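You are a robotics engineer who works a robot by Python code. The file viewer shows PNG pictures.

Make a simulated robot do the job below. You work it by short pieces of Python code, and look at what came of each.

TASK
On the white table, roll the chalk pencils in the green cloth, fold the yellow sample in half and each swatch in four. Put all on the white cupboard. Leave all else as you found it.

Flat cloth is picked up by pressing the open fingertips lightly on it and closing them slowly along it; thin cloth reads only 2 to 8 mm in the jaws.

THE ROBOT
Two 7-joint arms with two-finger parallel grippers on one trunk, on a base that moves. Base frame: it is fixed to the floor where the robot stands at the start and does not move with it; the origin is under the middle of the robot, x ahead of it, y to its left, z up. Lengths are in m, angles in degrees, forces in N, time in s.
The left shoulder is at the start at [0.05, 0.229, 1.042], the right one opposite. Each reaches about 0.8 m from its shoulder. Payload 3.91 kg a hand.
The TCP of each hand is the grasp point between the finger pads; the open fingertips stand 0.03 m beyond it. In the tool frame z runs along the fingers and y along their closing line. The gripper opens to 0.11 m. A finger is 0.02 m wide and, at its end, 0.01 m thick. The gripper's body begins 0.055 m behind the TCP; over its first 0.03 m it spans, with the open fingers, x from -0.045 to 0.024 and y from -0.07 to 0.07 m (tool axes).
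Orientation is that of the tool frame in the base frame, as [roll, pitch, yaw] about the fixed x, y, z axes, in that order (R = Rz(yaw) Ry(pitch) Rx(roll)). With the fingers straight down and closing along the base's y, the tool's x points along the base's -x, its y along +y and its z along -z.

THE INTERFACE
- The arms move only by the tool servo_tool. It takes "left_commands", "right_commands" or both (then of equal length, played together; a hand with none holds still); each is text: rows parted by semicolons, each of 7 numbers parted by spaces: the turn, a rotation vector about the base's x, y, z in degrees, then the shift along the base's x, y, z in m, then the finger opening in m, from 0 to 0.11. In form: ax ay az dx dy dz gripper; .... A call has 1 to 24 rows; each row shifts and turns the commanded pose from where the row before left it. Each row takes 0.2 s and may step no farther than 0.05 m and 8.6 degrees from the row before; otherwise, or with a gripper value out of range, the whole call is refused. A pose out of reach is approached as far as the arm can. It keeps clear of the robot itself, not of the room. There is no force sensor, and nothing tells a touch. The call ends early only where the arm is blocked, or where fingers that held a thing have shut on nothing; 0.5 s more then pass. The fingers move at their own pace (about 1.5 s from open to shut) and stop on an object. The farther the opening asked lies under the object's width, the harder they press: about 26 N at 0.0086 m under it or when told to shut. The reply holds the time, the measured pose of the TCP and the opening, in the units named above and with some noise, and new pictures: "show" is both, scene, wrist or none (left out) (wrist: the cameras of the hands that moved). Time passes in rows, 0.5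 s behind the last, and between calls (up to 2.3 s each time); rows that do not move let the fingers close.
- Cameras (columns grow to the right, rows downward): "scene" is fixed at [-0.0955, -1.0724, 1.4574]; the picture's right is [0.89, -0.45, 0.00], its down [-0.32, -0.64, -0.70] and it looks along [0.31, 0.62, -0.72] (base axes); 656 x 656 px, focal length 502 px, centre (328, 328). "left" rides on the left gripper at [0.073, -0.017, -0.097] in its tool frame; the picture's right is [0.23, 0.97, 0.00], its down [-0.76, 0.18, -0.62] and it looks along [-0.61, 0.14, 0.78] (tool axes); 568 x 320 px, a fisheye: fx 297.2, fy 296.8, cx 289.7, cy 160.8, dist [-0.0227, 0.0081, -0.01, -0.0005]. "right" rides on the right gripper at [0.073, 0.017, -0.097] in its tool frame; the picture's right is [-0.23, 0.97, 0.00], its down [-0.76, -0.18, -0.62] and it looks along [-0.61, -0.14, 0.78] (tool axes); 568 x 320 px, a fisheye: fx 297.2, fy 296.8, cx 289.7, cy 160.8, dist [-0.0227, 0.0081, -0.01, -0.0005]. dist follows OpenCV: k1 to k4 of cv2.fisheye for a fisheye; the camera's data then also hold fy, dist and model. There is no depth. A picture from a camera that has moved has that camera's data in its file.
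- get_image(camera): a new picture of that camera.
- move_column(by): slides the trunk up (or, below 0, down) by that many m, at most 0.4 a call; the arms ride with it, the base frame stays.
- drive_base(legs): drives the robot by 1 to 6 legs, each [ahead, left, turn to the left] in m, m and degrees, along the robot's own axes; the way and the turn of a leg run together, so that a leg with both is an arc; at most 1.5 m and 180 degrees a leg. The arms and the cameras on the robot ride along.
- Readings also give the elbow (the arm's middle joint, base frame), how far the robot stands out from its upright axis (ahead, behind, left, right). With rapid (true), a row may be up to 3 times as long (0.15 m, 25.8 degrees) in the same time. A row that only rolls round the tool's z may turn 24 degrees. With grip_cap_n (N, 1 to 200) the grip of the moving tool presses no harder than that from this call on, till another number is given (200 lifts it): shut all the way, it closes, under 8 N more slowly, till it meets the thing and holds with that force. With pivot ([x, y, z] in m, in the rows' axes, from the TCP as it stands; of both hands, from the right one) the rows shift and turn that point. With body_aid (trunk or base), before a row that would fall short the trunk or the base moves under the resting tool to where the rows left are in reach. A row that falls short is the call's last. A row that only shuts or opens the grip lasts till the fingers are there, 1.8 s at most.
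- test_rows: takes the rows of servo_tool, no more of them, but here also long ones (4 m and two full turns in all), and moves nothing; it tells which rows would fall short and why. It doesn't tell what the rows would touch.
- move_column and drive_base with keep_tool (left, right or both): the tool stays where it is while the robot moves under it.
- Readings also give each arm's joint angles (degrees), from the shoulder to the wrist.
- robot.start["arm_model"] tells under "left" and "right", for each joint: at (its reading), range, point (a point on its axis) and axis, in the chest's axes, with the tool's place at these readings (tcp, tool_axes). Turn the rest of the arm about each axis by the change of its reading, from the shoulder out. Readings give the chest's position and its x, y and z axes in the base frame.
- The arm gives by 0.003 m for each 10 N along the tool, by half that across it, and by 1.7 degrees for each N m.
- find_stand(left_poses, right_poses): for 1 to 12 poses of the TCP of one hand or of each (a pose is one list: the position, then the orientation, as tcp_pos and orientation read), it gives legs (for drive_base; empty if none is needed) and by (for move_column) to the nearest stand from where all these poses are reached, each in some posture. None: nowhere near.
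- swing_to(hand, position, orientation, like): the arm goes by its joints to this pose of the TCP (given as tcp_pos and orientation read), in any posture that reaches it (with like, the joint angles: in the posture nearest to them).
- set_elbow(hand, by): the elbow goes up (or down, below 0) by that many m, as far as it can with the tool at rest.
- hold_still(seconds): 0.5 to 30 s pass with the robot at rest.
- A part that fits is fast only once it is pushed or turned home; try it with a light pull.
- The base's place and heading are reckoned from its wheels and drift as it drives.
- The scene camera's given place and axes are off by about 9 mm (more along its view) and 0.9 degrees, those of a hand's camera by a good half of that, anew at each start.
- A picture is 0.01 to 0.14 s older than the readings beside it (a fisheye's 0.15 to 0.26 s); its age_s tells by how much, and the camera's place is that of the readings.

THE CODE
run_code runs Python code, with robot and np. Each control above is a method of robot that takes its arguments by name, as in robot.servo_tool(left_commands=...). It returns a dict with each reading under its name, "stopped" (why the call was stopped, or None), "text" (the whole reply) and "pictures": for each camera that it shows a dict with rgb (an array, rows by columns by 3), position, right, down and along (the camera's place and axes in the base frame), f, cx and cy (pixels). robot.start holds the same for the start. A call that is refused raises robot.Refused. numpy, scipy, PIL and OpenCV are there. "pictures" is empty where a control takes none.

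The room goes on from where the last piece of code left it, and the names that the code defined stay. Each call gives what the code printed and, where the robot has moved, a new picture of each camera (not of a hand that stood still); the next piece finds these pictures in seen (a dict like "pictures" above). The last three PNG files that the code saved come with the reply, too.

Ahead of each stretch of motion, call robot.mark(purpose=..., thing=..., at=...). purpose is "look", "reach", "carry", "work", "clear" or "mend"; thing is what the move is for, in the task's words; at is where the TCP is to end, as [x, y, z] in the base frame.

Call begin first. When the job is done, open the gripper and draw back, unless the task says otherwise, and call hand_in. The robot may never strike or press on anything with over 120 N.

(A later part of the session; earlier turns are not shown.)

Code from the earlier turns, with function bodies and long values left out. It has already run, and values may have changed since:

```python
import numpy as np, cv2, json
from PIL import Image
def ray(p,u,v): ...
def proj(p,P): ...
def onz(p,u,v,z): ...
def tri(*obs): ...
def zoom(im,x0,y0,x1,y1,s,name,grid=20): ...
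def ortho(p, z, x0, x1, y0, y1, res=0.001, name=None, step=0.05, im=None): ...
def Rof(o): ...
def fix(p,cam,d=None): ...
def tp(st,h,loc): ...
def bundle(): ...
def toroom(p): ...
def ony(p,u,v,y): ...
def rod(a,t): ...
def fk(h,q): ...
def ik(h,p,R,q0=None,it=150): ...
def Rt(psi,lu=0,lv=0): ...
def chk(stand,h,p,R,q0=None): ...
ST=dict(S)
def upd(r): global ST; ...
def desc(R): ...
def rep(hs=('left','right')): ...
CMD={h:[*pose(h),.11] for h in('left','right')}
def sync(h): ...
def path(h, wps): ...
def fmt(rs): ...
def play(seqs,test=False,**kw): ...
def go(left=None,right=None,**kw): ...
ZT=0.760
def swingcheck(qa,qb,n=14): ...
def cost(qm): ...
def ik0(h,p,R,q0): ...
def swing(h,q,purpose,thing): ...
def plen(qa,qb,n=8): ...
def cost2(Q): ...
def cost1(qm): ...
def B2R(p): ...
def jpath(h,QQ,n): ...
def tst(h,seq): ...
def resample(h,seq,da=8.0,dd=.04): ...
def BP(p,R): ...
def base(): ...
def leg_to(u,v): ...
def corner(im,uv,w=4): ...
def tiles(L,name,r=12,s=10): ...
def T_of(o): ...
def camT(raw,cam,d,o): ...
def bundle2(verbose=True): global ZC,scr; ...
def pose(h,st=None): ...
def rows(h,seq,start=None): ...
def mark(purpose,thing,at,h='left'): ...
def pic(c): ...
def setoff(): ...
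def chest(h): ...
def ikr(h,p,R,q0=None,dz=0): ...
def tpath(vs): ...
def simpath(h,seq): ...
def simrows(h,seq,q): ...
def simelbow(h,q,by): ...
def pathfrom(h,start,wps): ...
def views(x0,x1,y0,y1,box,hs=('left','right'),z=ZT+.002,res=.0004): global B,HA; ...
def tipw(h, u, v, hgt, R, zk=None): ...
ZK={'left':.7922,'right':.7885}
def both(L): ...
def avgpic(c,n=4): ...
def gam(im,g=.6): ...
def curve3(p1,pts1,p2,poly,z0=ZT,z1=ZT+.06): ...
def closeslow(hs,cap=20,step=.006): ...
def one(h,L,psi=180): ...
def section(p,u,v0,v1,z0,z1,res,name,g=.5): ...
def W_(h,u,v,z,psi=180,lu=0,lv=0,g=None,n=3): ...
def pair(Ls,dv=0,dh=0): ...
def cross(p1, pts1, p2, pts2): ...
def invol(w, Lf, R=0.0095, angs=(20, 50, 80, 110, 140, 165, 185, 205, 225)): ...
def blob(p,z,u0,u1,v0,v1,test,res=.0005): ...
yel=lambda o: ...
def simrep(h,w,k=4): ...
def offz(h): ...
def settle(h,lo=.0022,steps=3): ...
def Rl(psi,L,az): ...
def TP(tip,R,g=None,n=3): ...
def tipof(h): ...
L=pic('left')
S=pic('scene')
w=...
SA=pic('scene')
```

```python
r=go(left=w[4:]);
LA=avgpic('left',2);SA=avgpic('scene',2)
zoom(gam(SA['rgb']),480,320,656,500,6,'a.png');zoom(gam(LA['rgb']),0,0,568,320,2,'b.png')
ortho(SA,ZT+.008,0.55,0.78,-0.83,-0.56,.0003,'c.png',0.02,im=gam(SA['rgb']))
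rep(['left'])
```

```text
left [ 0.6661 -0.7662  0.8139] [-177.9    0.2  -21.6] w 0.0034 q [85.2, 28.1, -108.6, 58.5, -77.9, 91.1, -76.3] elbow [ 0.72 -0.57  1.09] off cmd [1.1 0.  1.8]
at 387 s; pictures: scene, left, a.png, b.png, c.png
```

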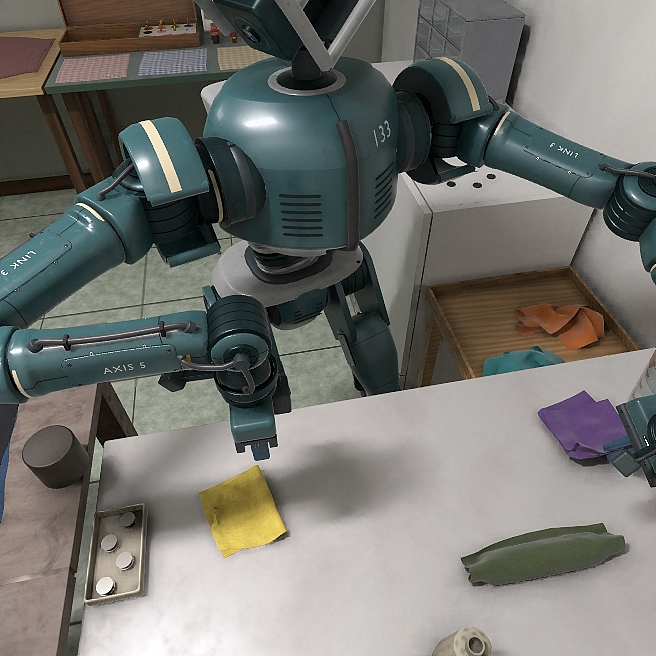

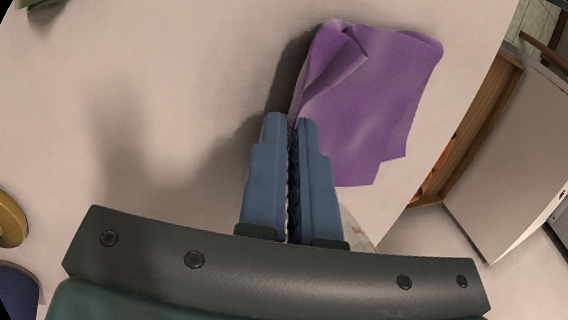

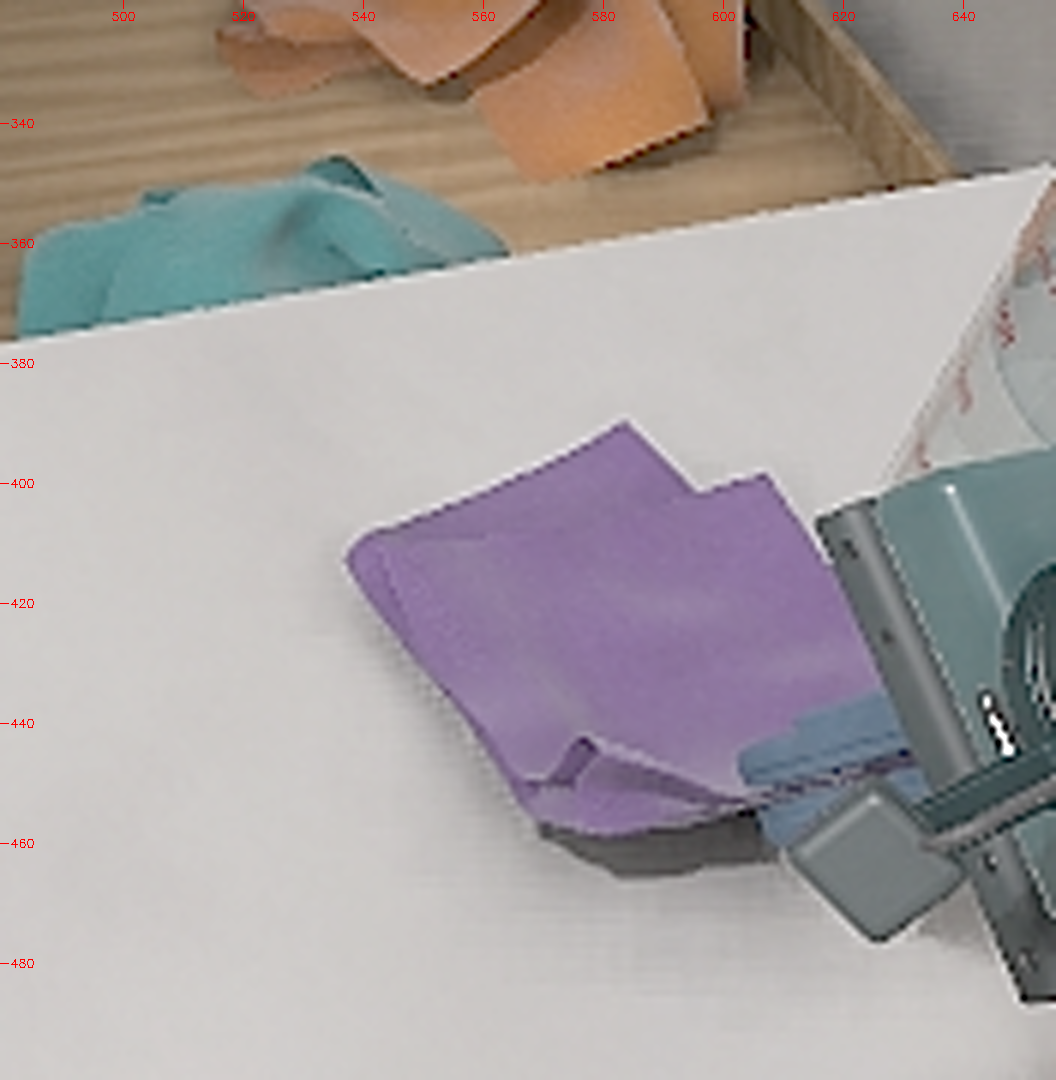

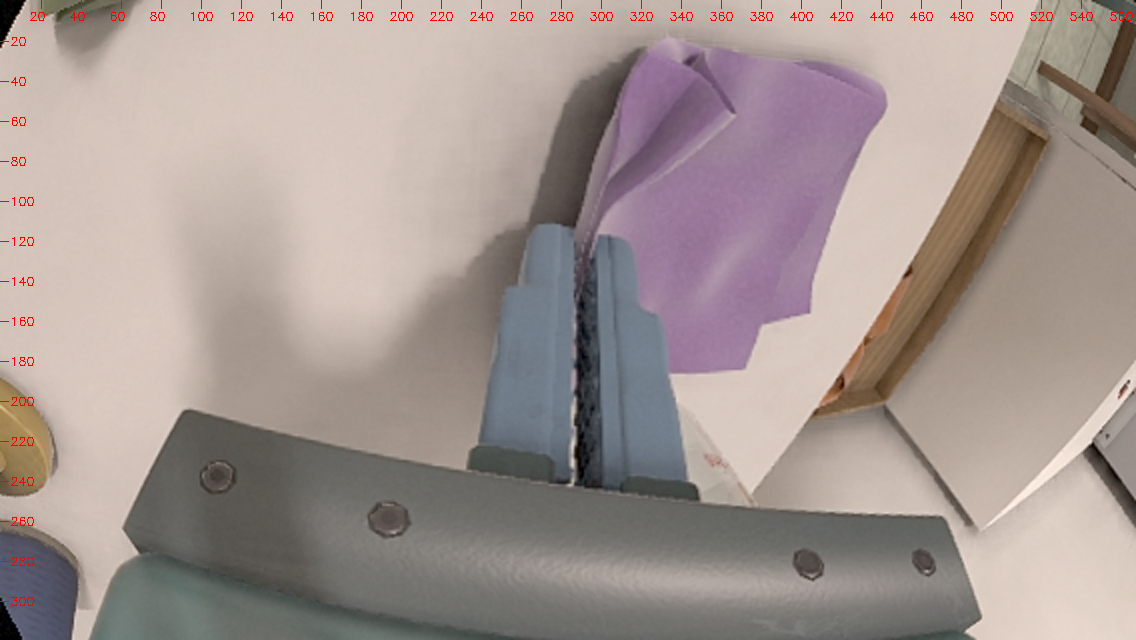

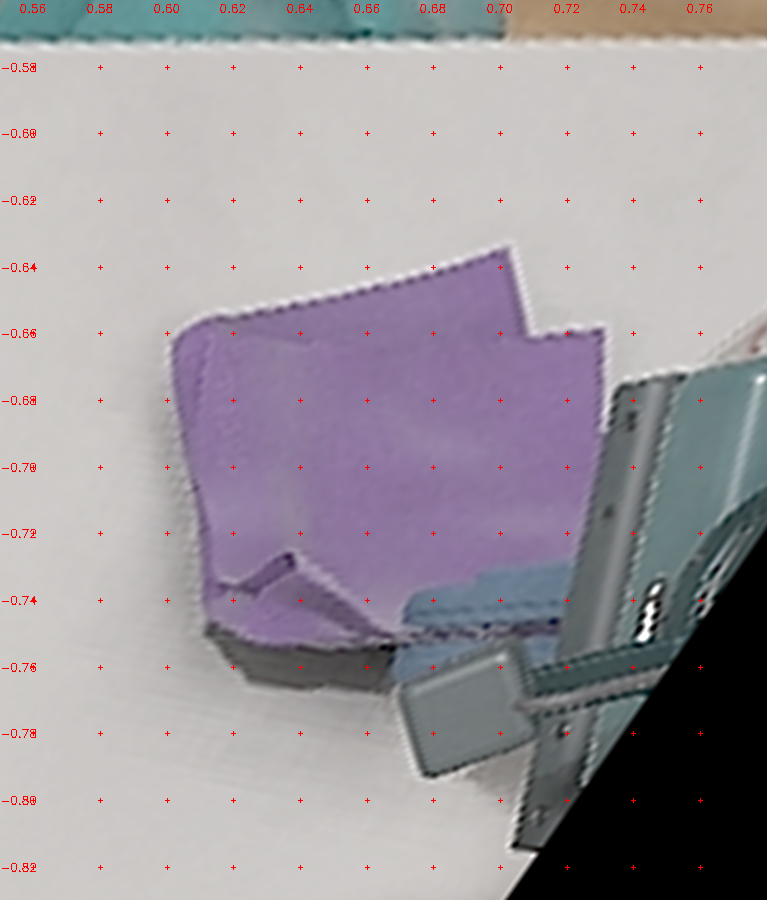

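```python
def WL(h,u,v,z,psi,L,az,g=None,n=3):
    R=Rl(psi,L,az);return (tipw(h,u,v,z,R),R,g,n)
w=[WL('left',.658,-.765,.022,212,22,300,n=5)]
simrep('left',w,5)
mark('work','purple swatch',w[-1][0])
r=go(left=w)
LA=avgpic('left',2);SA=avgpic('scene',2)
zoom(gam(LA['rgb']),0,0,568,320,2,'b.png')
ortho(SA,ZT+.008,0.52,0.78,-0.83,-0.56,.0003,'c.png',0.02,im=gam(SA['rgb']))
rep(['left'])
```

```text
left [  85.   28. -108.   57.  -76.   91.  -72.] 0.0 [ 0.71 -0.56  1.09]
left [  83.   29. -106.   53.  -70.   89.  -54.] 0.0 [ 0.71 -0.55  1.08]
left [ 0.6647 -0.7747  0.8141] [-147.5   11.3  -19.3] w 0.0034 q [83.2, 29.3, -105.0, 53.3, -70.9, 89.8, -53.2] elbow [ 0.72 -0.56  1.08] off cmd [1.1 0.1 2. ]
at 388 s; pictures: scene, left, b.png, c.png
```

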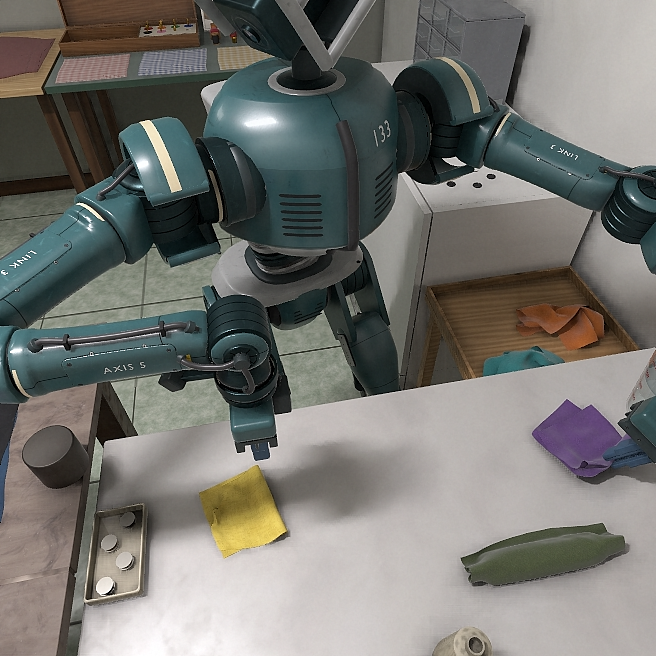

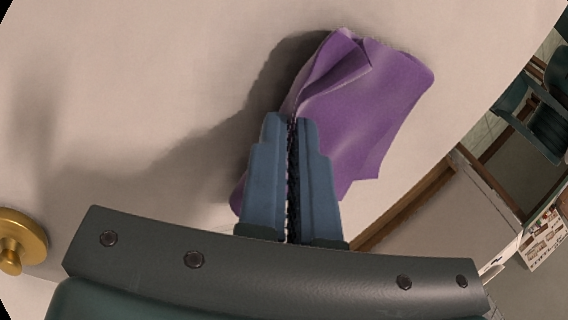

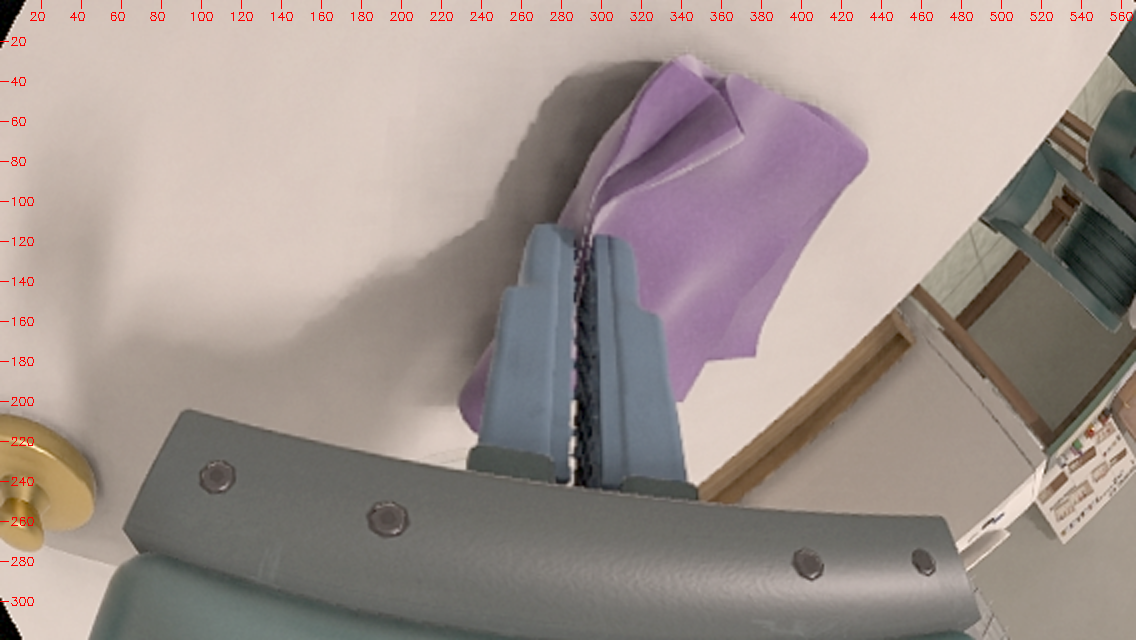

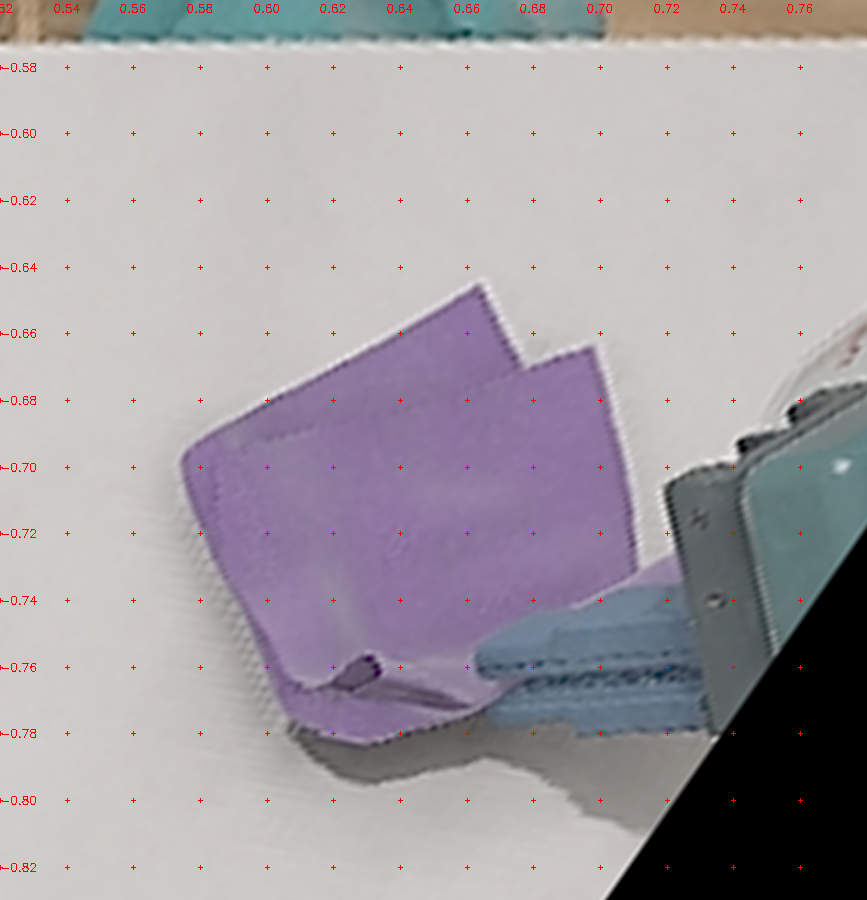

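```python
w=[WL('left',.661,-.772,.012,205,25,295,n=2)]
mark('work','purple swatch',w[-1][0])
r=go(left=w)
w=[WL('left',.661,-.772,.013,205,25,295,.018,n=2),WL('left',.670,-.790,.045,205,22,295,.024,n=3),WL('left',.69,-.74,.085,195,5,290,.03,n=4)]
mark('clear','purple swatch',w[-1][0])
r=go(left=w)
LA=avgpic('left',3);SA=avgpic('scene',3)
zoom(gam(LA['rgb']),150,0,500,260,3,'a.png')
ortho(LA,ZT+.008,0.54,0.78,-0.83,-0.60,.0003,'b.png',0.02,im=gam(LA['rgb']))
ortho(SA,ZT+.008,0.54,0.78,-0.83,-0.60,.0003,'c.png',0.02,im=gam(SA['rgb']))
rep(['left'])
```

```text
left [ 0.6915 -0.7427  0.8793] [-164.9    1.7   -4.6] w 0.03 q [94.7, 47.5, -107.0, 84.8, -82.4, 80.7, -56.5] elbow [ 0.78 -0.49  1.13] off cmd [ 0.6 -0.2  2.2]
at 392 s; pictures: scene, left, a.png, b.png, c.png
```

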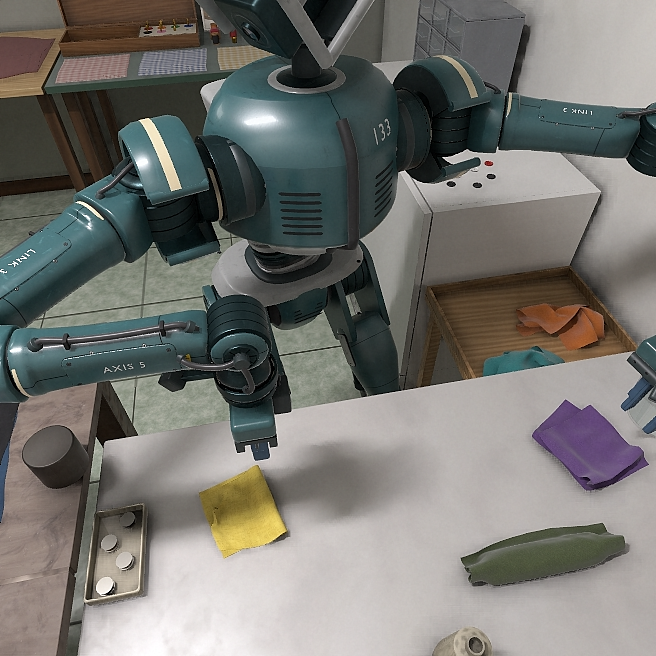

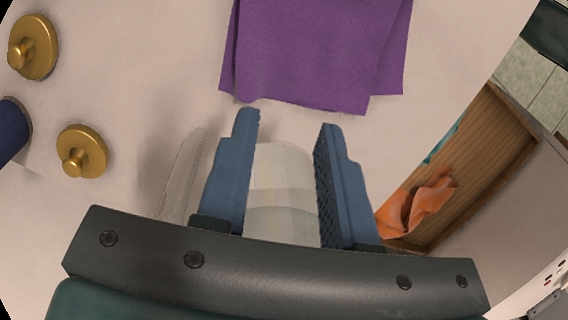

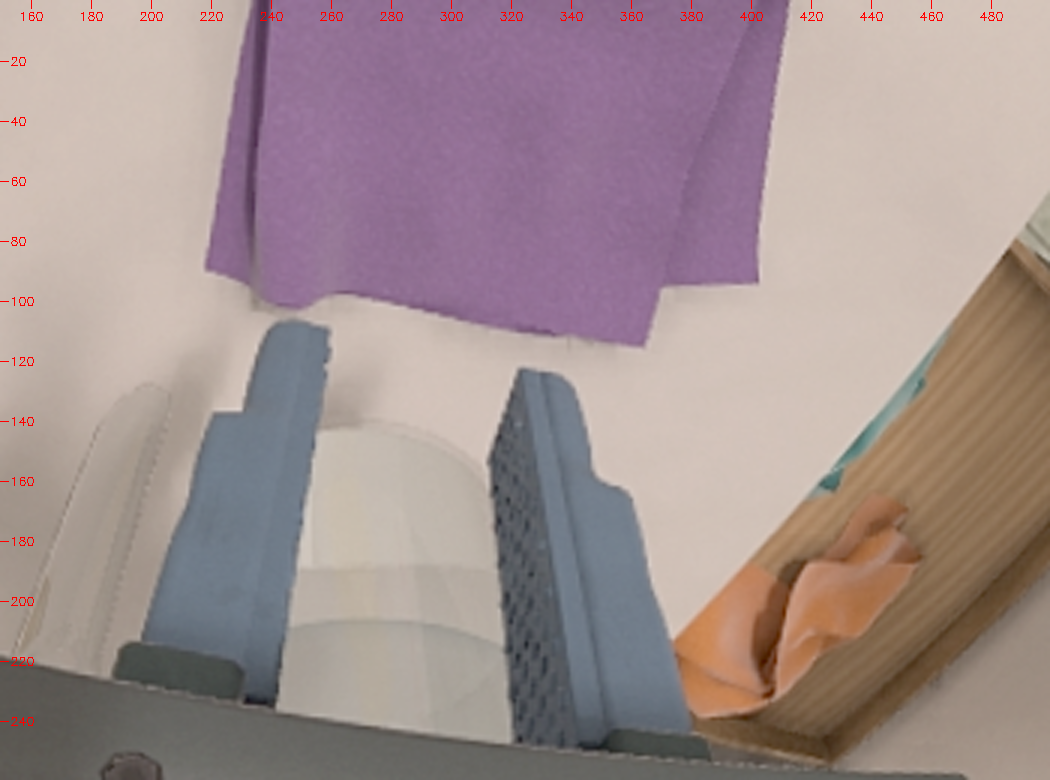

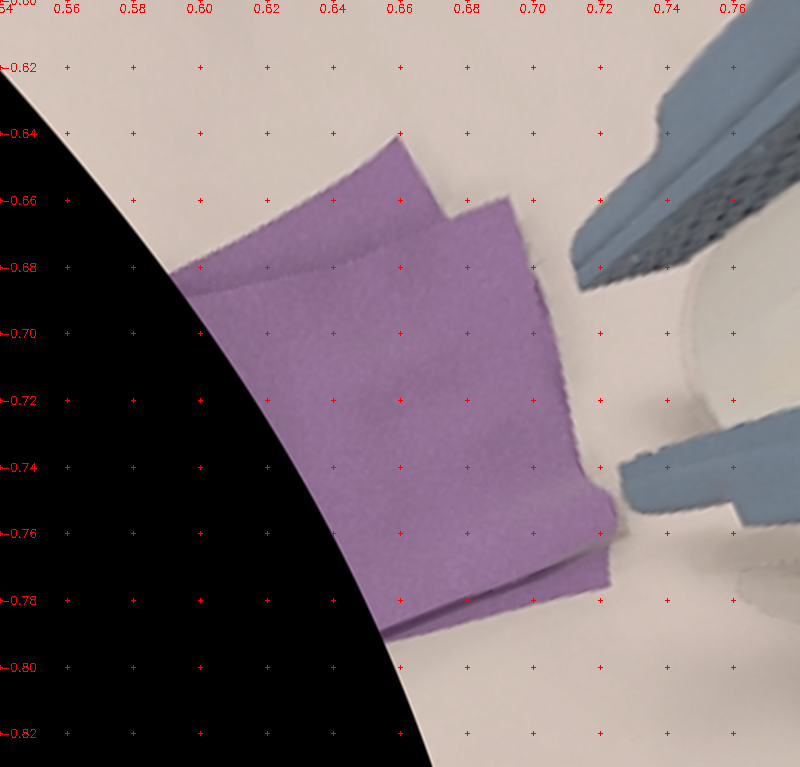

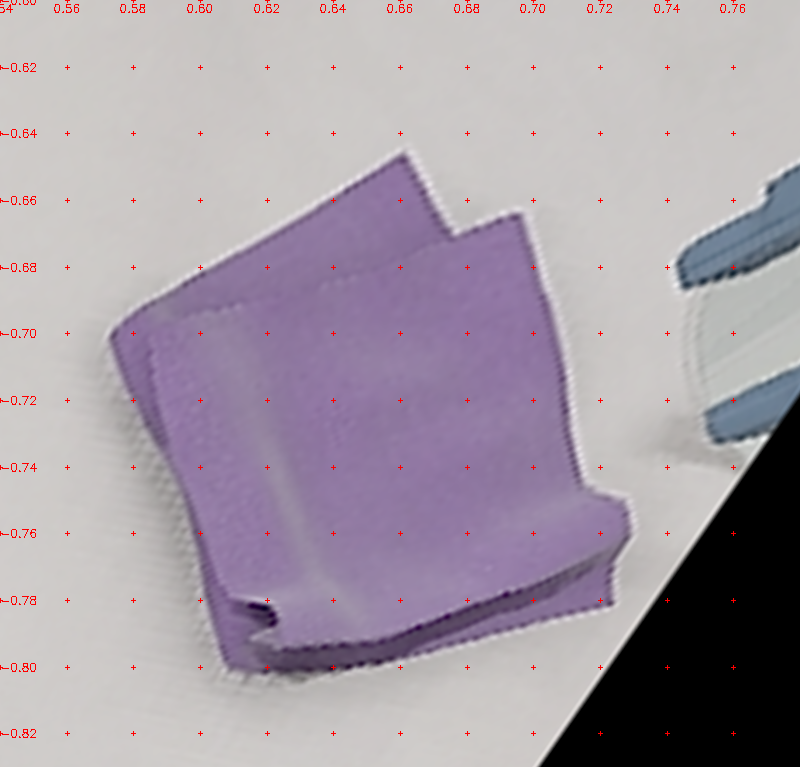

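```python
for nm,px in [('bot corner',(402,93.5)),('top corner',(364,114.5)),('cross',(369.5,95)),('bot hem',(412,0)),('top hem',(400,5)),('top side',(300,102)),('D',(218,89))]:
    print(nm,np.round(onz(LA,*px,ZT+.003),4),np.round(onz(LA,*px,ZT+.007),4))
zoom(gam(SA['rgb']),520,385,656,500,8,'a.png',10)
print(LA['position'])
```

```text
bot corner [ 0.6598 -0.6377  0.763 ] [ 0.6591 -0.6405  0.767 ]
top corner [ 0.6934 -0.6564  0.763 ] [ 0.692  -0.6588  0.767 ]
cross [ 0.6757 -0.6632  0.763 ] [ 0.6747 -0.6656  0.767 ]
bot hem [ 0.5901 -0.68    0.763 ] [ 0.5907 -0.682   0.767 ]
top hem [ 0.5994 -0.686   0.763 ] [ 0.5999 -0.6879  0.767 ]
top side [ 0.708  -0.7117  0.763 ] [ 0.7064 -0.7131  0.767 ]
D [ 0.725  -0.7755  0.763 ] [ 0.723  -0.7757  0.767 ]
[ 0.6234 -0.7871  0.9744]
at 392 s; pictures: a.png
```

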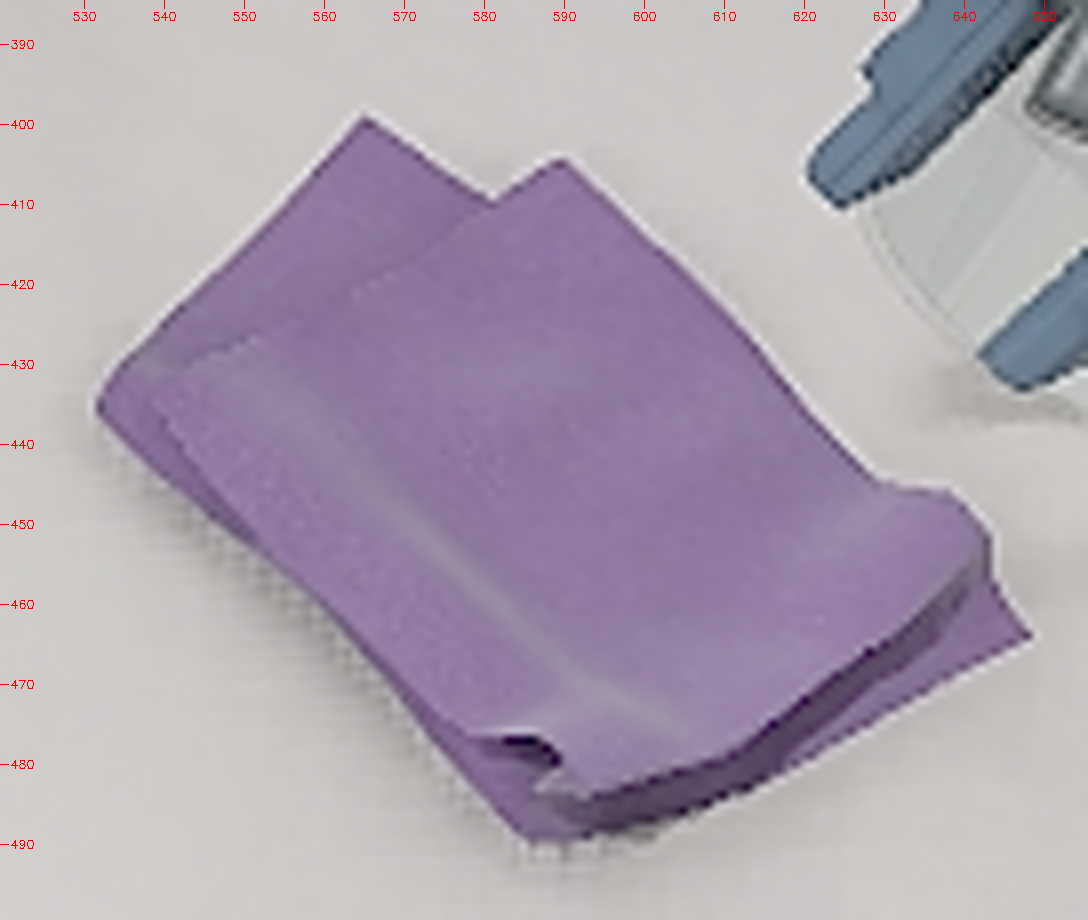

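```python
def drawcirc(im,p,c,r,z,col=(255,0,0)):
    a=np.linspace(0,2*np.pi,120);P=np.stack([c[0]+r*np.cos(a),c[1]+r*np.sin(a),np.full(120,z)],1);uv=proj(p,P)
    return uv
def ov(p,circs,box,s,name):
    x0,y0,x1,y1=box
    im=cv2.resize(np.ascontiguousarray(np.clip((p['rgb'][y0:y1,x0:x1].astype(float)-90)*2.0,0,255).astype(np.uint8)),None,fx=s,fy=s,interpolation=cv2.INTER_CUBIC)
    for c,r,z in circs:
        for u,v in drawcirc(None,p,c,r,z)[::2]:
            cv2.circle(im,(int((u-x0+.5)*s),int((v-y0+.5)*s)),1,(255,0,0),-1)
    Image.fromarray(im).save(name)
C=[((.80,-.70),.054,.76),((.80,-.70),.06,.85),((.80,-.70),.063,.90)]
ov(LA,C,(100,80,420,260),4,'a.png');ov(SA,C,(590,300,656,460),7,'b.png')
ov(seen_old:=LA,[],(100,80,420,260),4,'c.png')
```

```text
at 392 s; pictures: a.png, b.png, c.png
```

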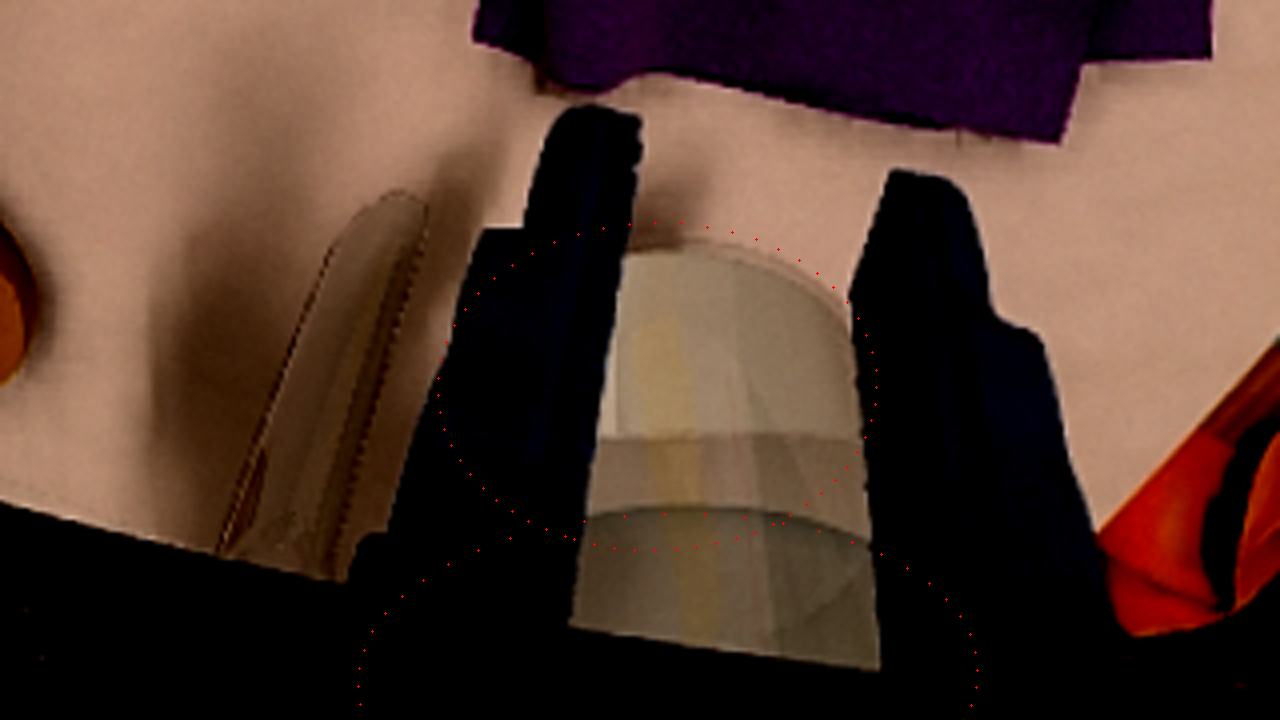

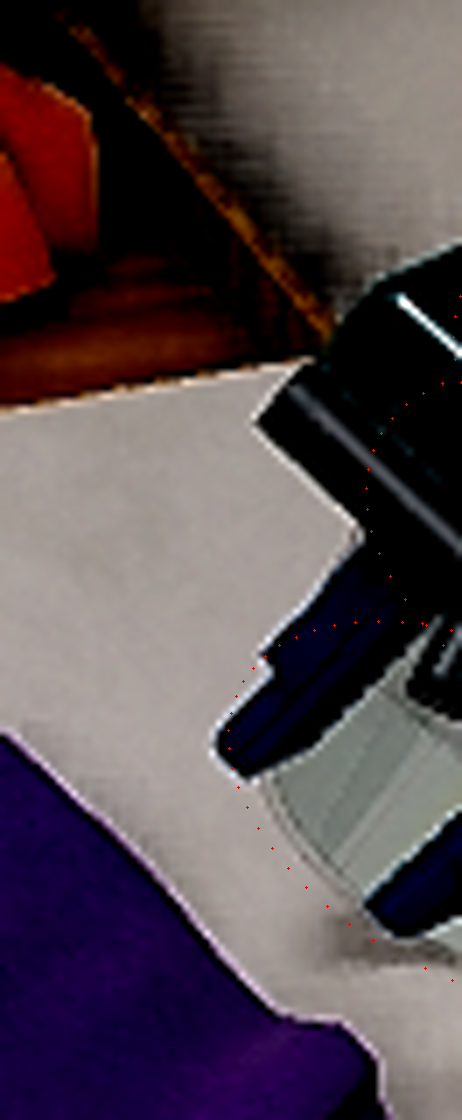

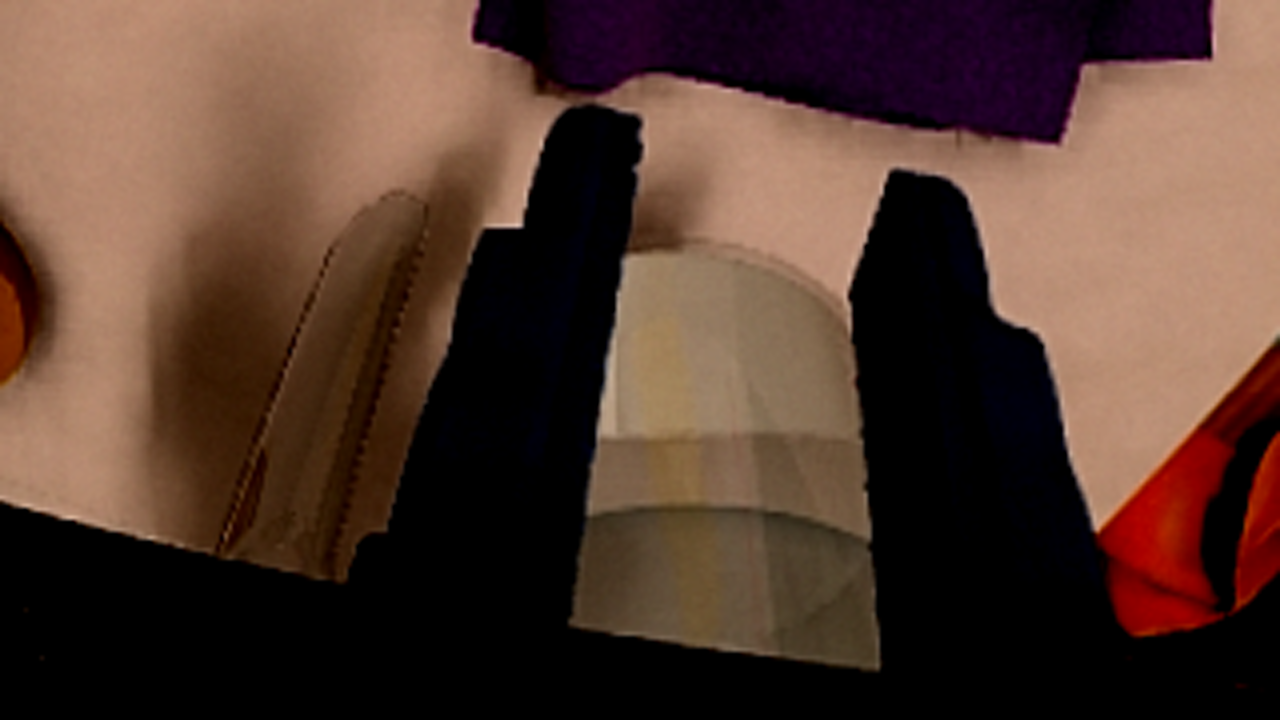

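```python
w=[W_('left',.655,-.722,.022,198,g=.03,n=3),W_('left',.652,-.72,.0005,198,n=3)]
mark('reach','purple swatch',w[-1][0])
r=go(left=w);rep(['left'])
if settle('left',.0026,1):
    z=CMD['left'][0][2]-ZK['left']
    w=[W_('left',.612,-.72,z,198,n=4)]
    mark('work','purple swatch',w[-1][0])
    r=go(left=w)
    w=[W_('left',.613,-.715,.025,203,n=2),W_('left',.636,-.650,.03,241,g=.027,n=5)]
    mark('reach','purple swatch',w[-1][0])
    r=go(left=w)
LA=avgpic('left',3);SA=avgpic('scene',3)
ortho(LA,ZT+.004,0.55,0.72,-0.75,-0.60,.0002,'b.png',0.01,im=gam(LA['rgb']))
ortho(SA,ZT+.004,0.50,0.74,-0.83,-0.60,.0003,'c.png',0.02,im=gam(SA['rgb']))
rep(['left'])
```

```text
left [ 0.6529 -0.7205  0.7963] [-162.    -0.2    0. ] w 0.03 q [86.5, 48.0, -110.3, 94.2, -94.4, 67.5, -41.8] elbow [ 0.79 -0.48  1.1 ] off cmd [ 0.9 -0.5  3.6]
left [ 0.6374 -0.6505  0.8241] [-118.7   -0.3    0.1] w 0.027 q [88.9, 59.2, -109.9, 113.5, -99.4, 71.3, 9.9] elbow [ 0.81 -0.43  1.11] off cmd [ 1.4 -0.5  1.9]
at 396 s; pictures: scene, left, b.png, c.png
```

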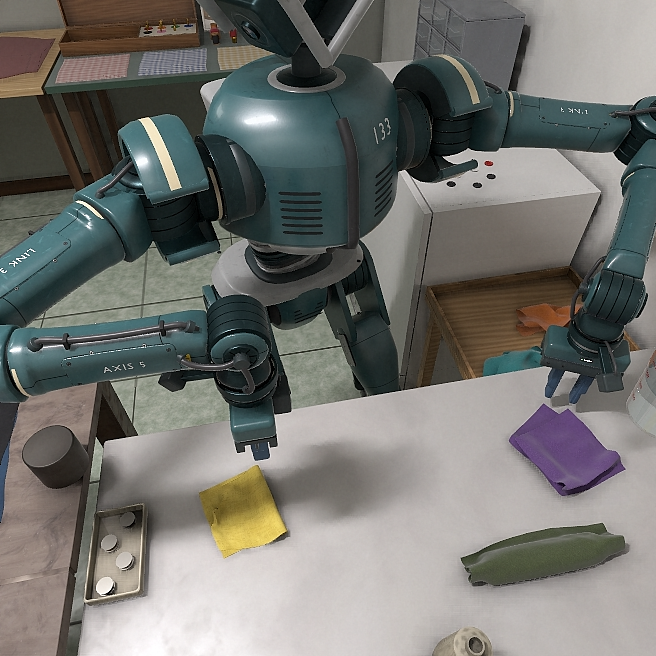

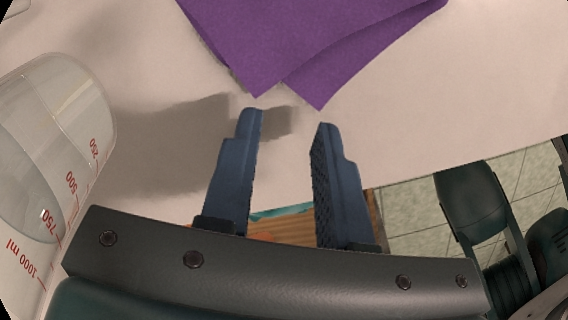

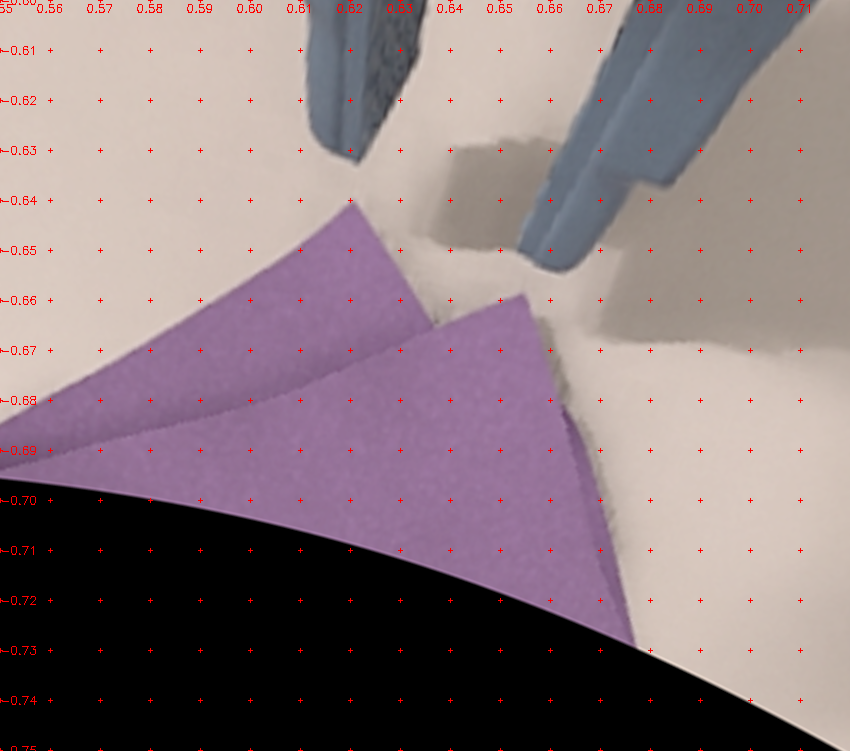

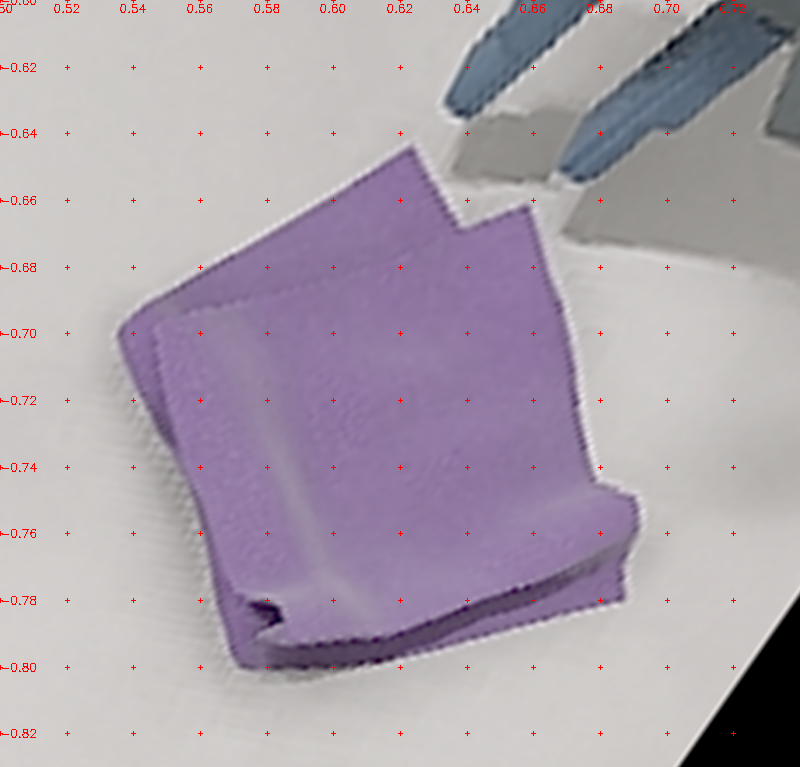

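```python
c=np.array([.6215,-.641])+.0225*np.array([.788,-.616])-np.array([.0012,-.0004])
w=[W_('left',c[0],c[1],.010,232,g=.035,n=2),W_('left',c[0],c[1],-.0015,232,n=2)]
mark('mend','purple swatch',w[-1][0])
r=go(left=w);print(settle('left',.0027,1));rep(['left'])
L0=pic('left')
p,R,g=CMD['left']
r=play({'left':[(p,R,x) for x in (.031,.027,.023,.019,.015,.012)]});rep(['left'])
LA=avgpic('left',3);SA=avgpic('scene',3)
Image.fromarray(np.hstack([ortho(x,ZT+.003,0.57,0.70,-0.73,-0.61,.0002,None,0.01,im=gam(x['rgb'])) for x in (L0,LA)])).save('b.png')
ortho(SA,ZT+.004,0.50,0.74,-0.83,-0.60,.0003,'c.png',0.02,im=gam(SA['rgb']))
```

```text
True
left [ 0.6393 -0.6554  0.7949] [-127.6   -0.2    0.2] w 0.035 q [87.6, 56.8, -113.4, 110.1, -100.9, 66.7, 0.8] elbow [ 0.8  -0.44  1.11] off cmd [ 1.3 -1.   4.2]
left [ 0.6389 -0.6556  0.795 ] [-127.8   -0.4    0.2] w 0.0118 q [87.5, 56.7, -113.4, 110.1, -101.1, 66.9, 0.9] elbow [ 0.81 -0.44  1.11] off cmd [ 0.9 -1.2  4.3]
at 400 s; pictures: scene, left, b.png, c.png
```

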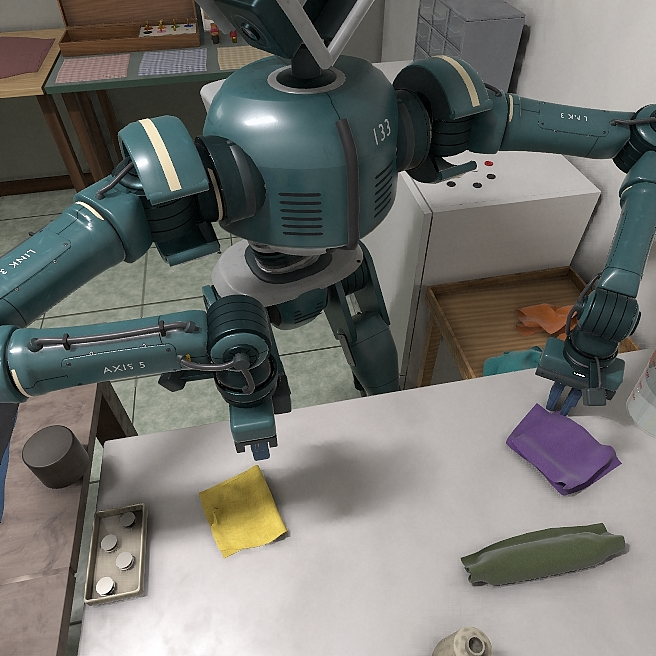

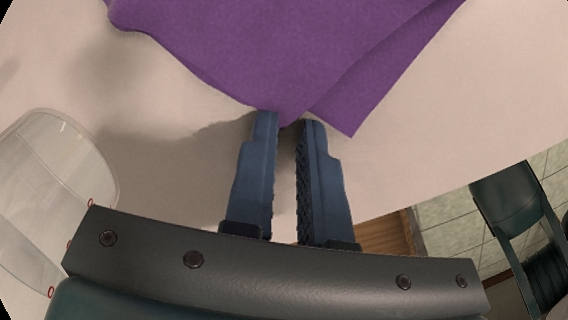

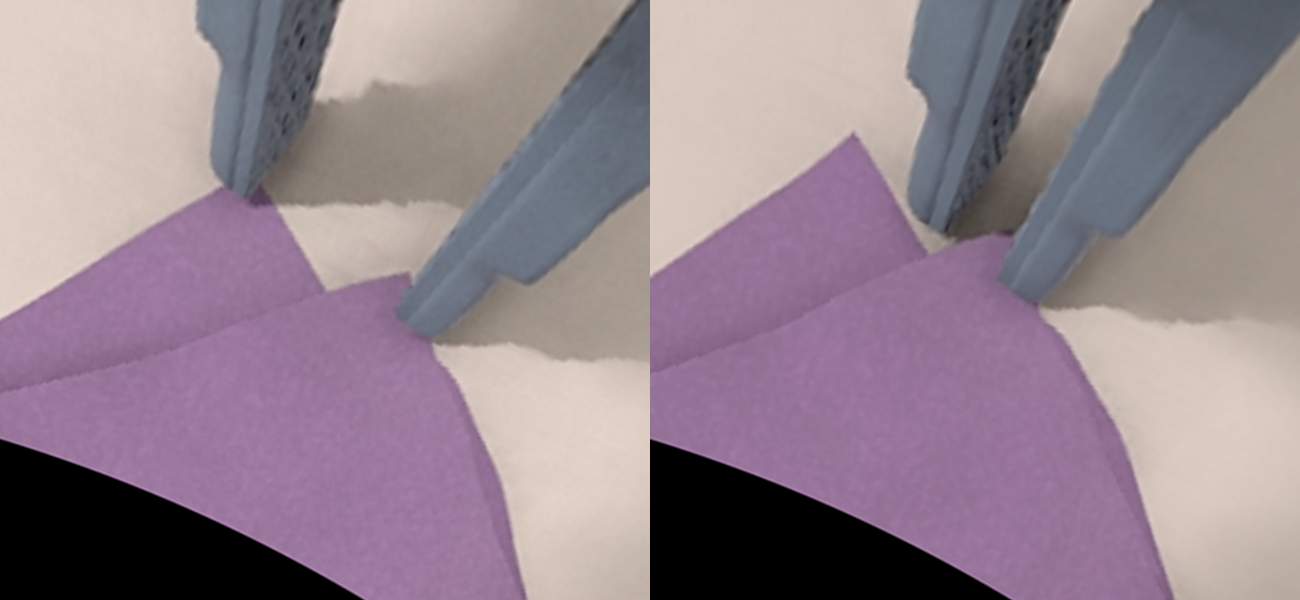

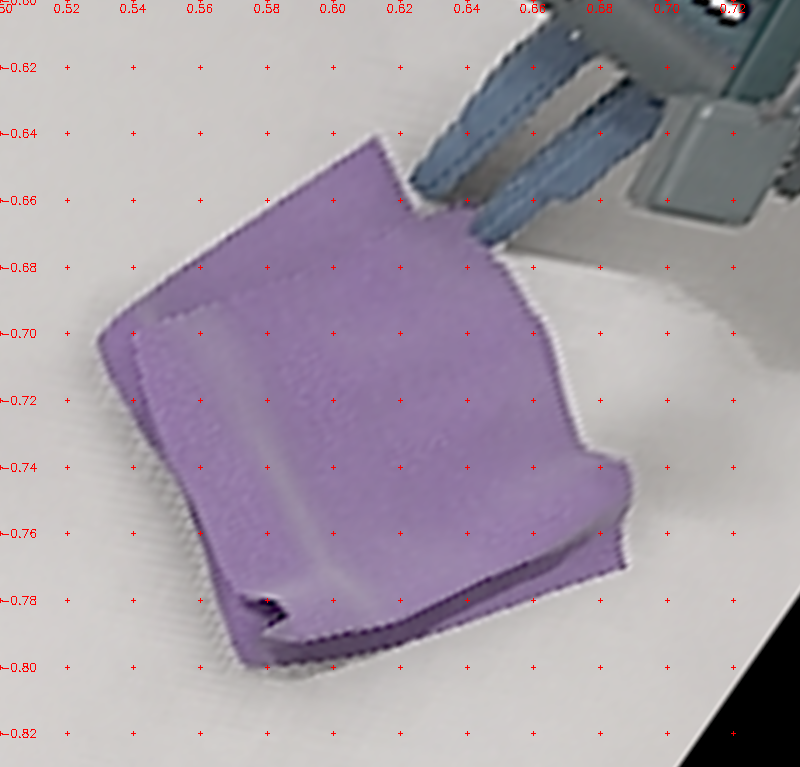

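```python
w=[W_('left',.637,-.654,.016,236,g=.014,n=2),W_('left',.6075,-.6468,.022,303,g=.022,n=9)]
simrep('left',w,5)
mark('mend','purple swatch',W_('left',.6075,-.6468,0,303)[0])
r=go(left=w);rep(['left'])
LA=avgpic('left',2)
ortho(LA,ZT+.003,0.56,0.69,-0.72,-0.60,.00015,'b.png',0.01,im=gam(LA['rgb']))
```

```text
left [  88.   57. -113.  111. -100.   67.    3.] 0.0 [ 0.79 -0.43  1.11]
left [  88.   57. -111.  114. -100.   70.   37.] 0.0 [ 0.79 -0.43  1.11]
left [  87.   56. -109.  116. -102.   71.   78.] 0.0 [ 0.79 -0.43  1.1 ]
left [  87.   56. -109.  116. -102.   71.   78.] 0.0 [ 0.79 -0.43  1.1 ]
left [ 0.6083 -0.6473  0.8163] [-56.4  -0.3   0.1] w 0.0209 q [85.2, 56.3, -107.4, 115.8, -102.5, 72.2, 78.1] elbow [ 0.8  -0.44  1.1 ] off cmd [ 0.8 -0.5  2.1]
at 402 s; pictures: scene, left, b.png
```

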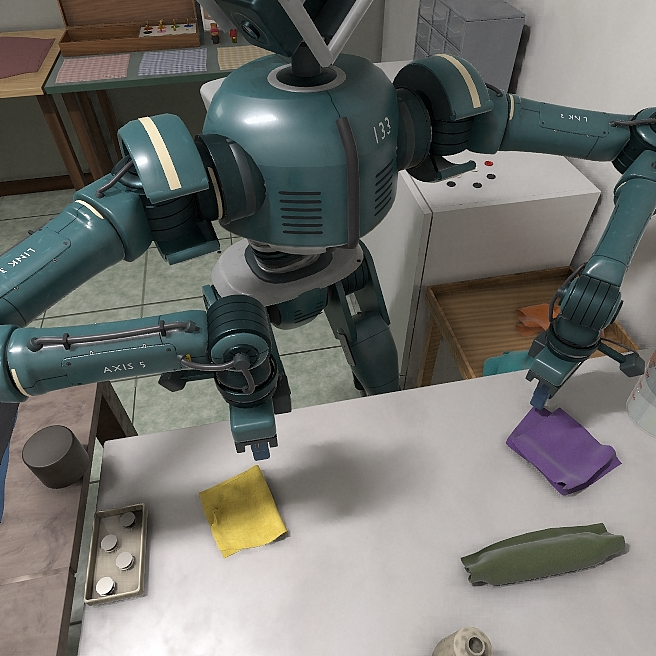

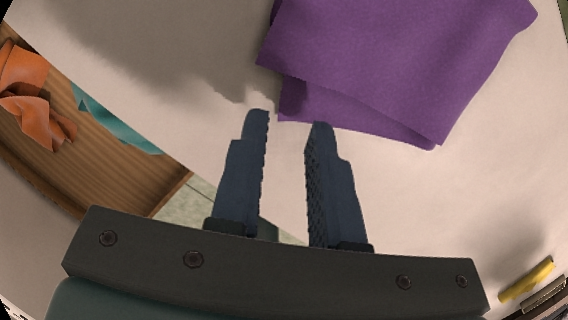

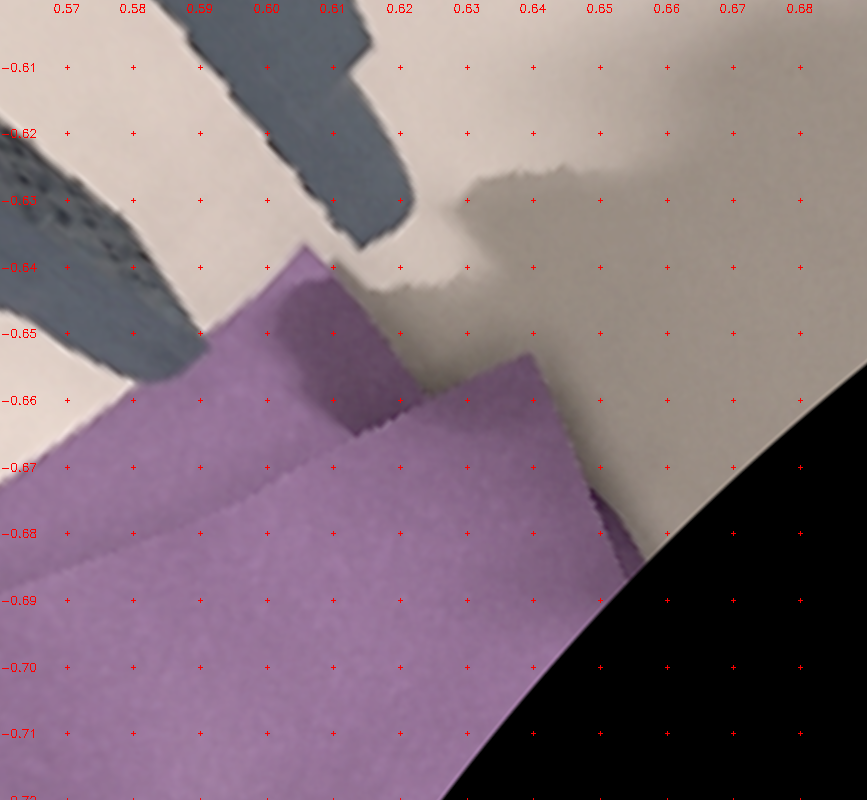

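```python
w=[W_('left',.6048,-.648,.007,305,g=.022,n=2),W_('left',.6048,-.648,-.0015,305,n=1)]
r=go(left=w);print(settle('left',.0028,1));rep(['left'])
r=closeslow(['left'],cap=20);rep(['left'])
if ST['left_gripper_width']>.0008:
    w=[W_('left',.603,-.652,.04,305,n=2),W_('left',.585,-.69,.14,290,n=4)]
    mark('mend','purple swatch',W_('left',.51,-.72,.35,200)[0])
    r=go(left=w);rep(['left'])
S=pic('scene');zoom(gam(S['rgb']),420,250,656,520,4,'a.png')
```

```text
True
left [ 0.6058 -0.6484  0.7945] [-54.7  -0.3   0.1] w 0.0205 q [83.9, 54.6, -109.8, 114.0, -104.3, 69.2, 80.5] elbow [ 0.8  -0.45  1.1 ] off cmd [ 1.  -0.4  3.8]
left [ 0.6052 -0.6492  0.7945] [-54.7  -0.3  -0.1] w 0.0015 q [83.9, 54.4, -109.7, 113.7, -104.0, 69.4, 80.4] elbow [ 0.8  -0.45  1.1 ] off cmd [ 0.4 -1.2  3.8]
left [ 0.5863 -0.6906  0.9343] [-69.7  -0.2  -0.1] w 0.0015 q [98.5, 50.0, -100.3, 111.9, -86.4, 84.6, 64.2] elbow [ 0.79 -0.47  1.15] off cmd [ 1.3 -0.6  2.1]
at 407 s; pictures: scene, left, a.png
```

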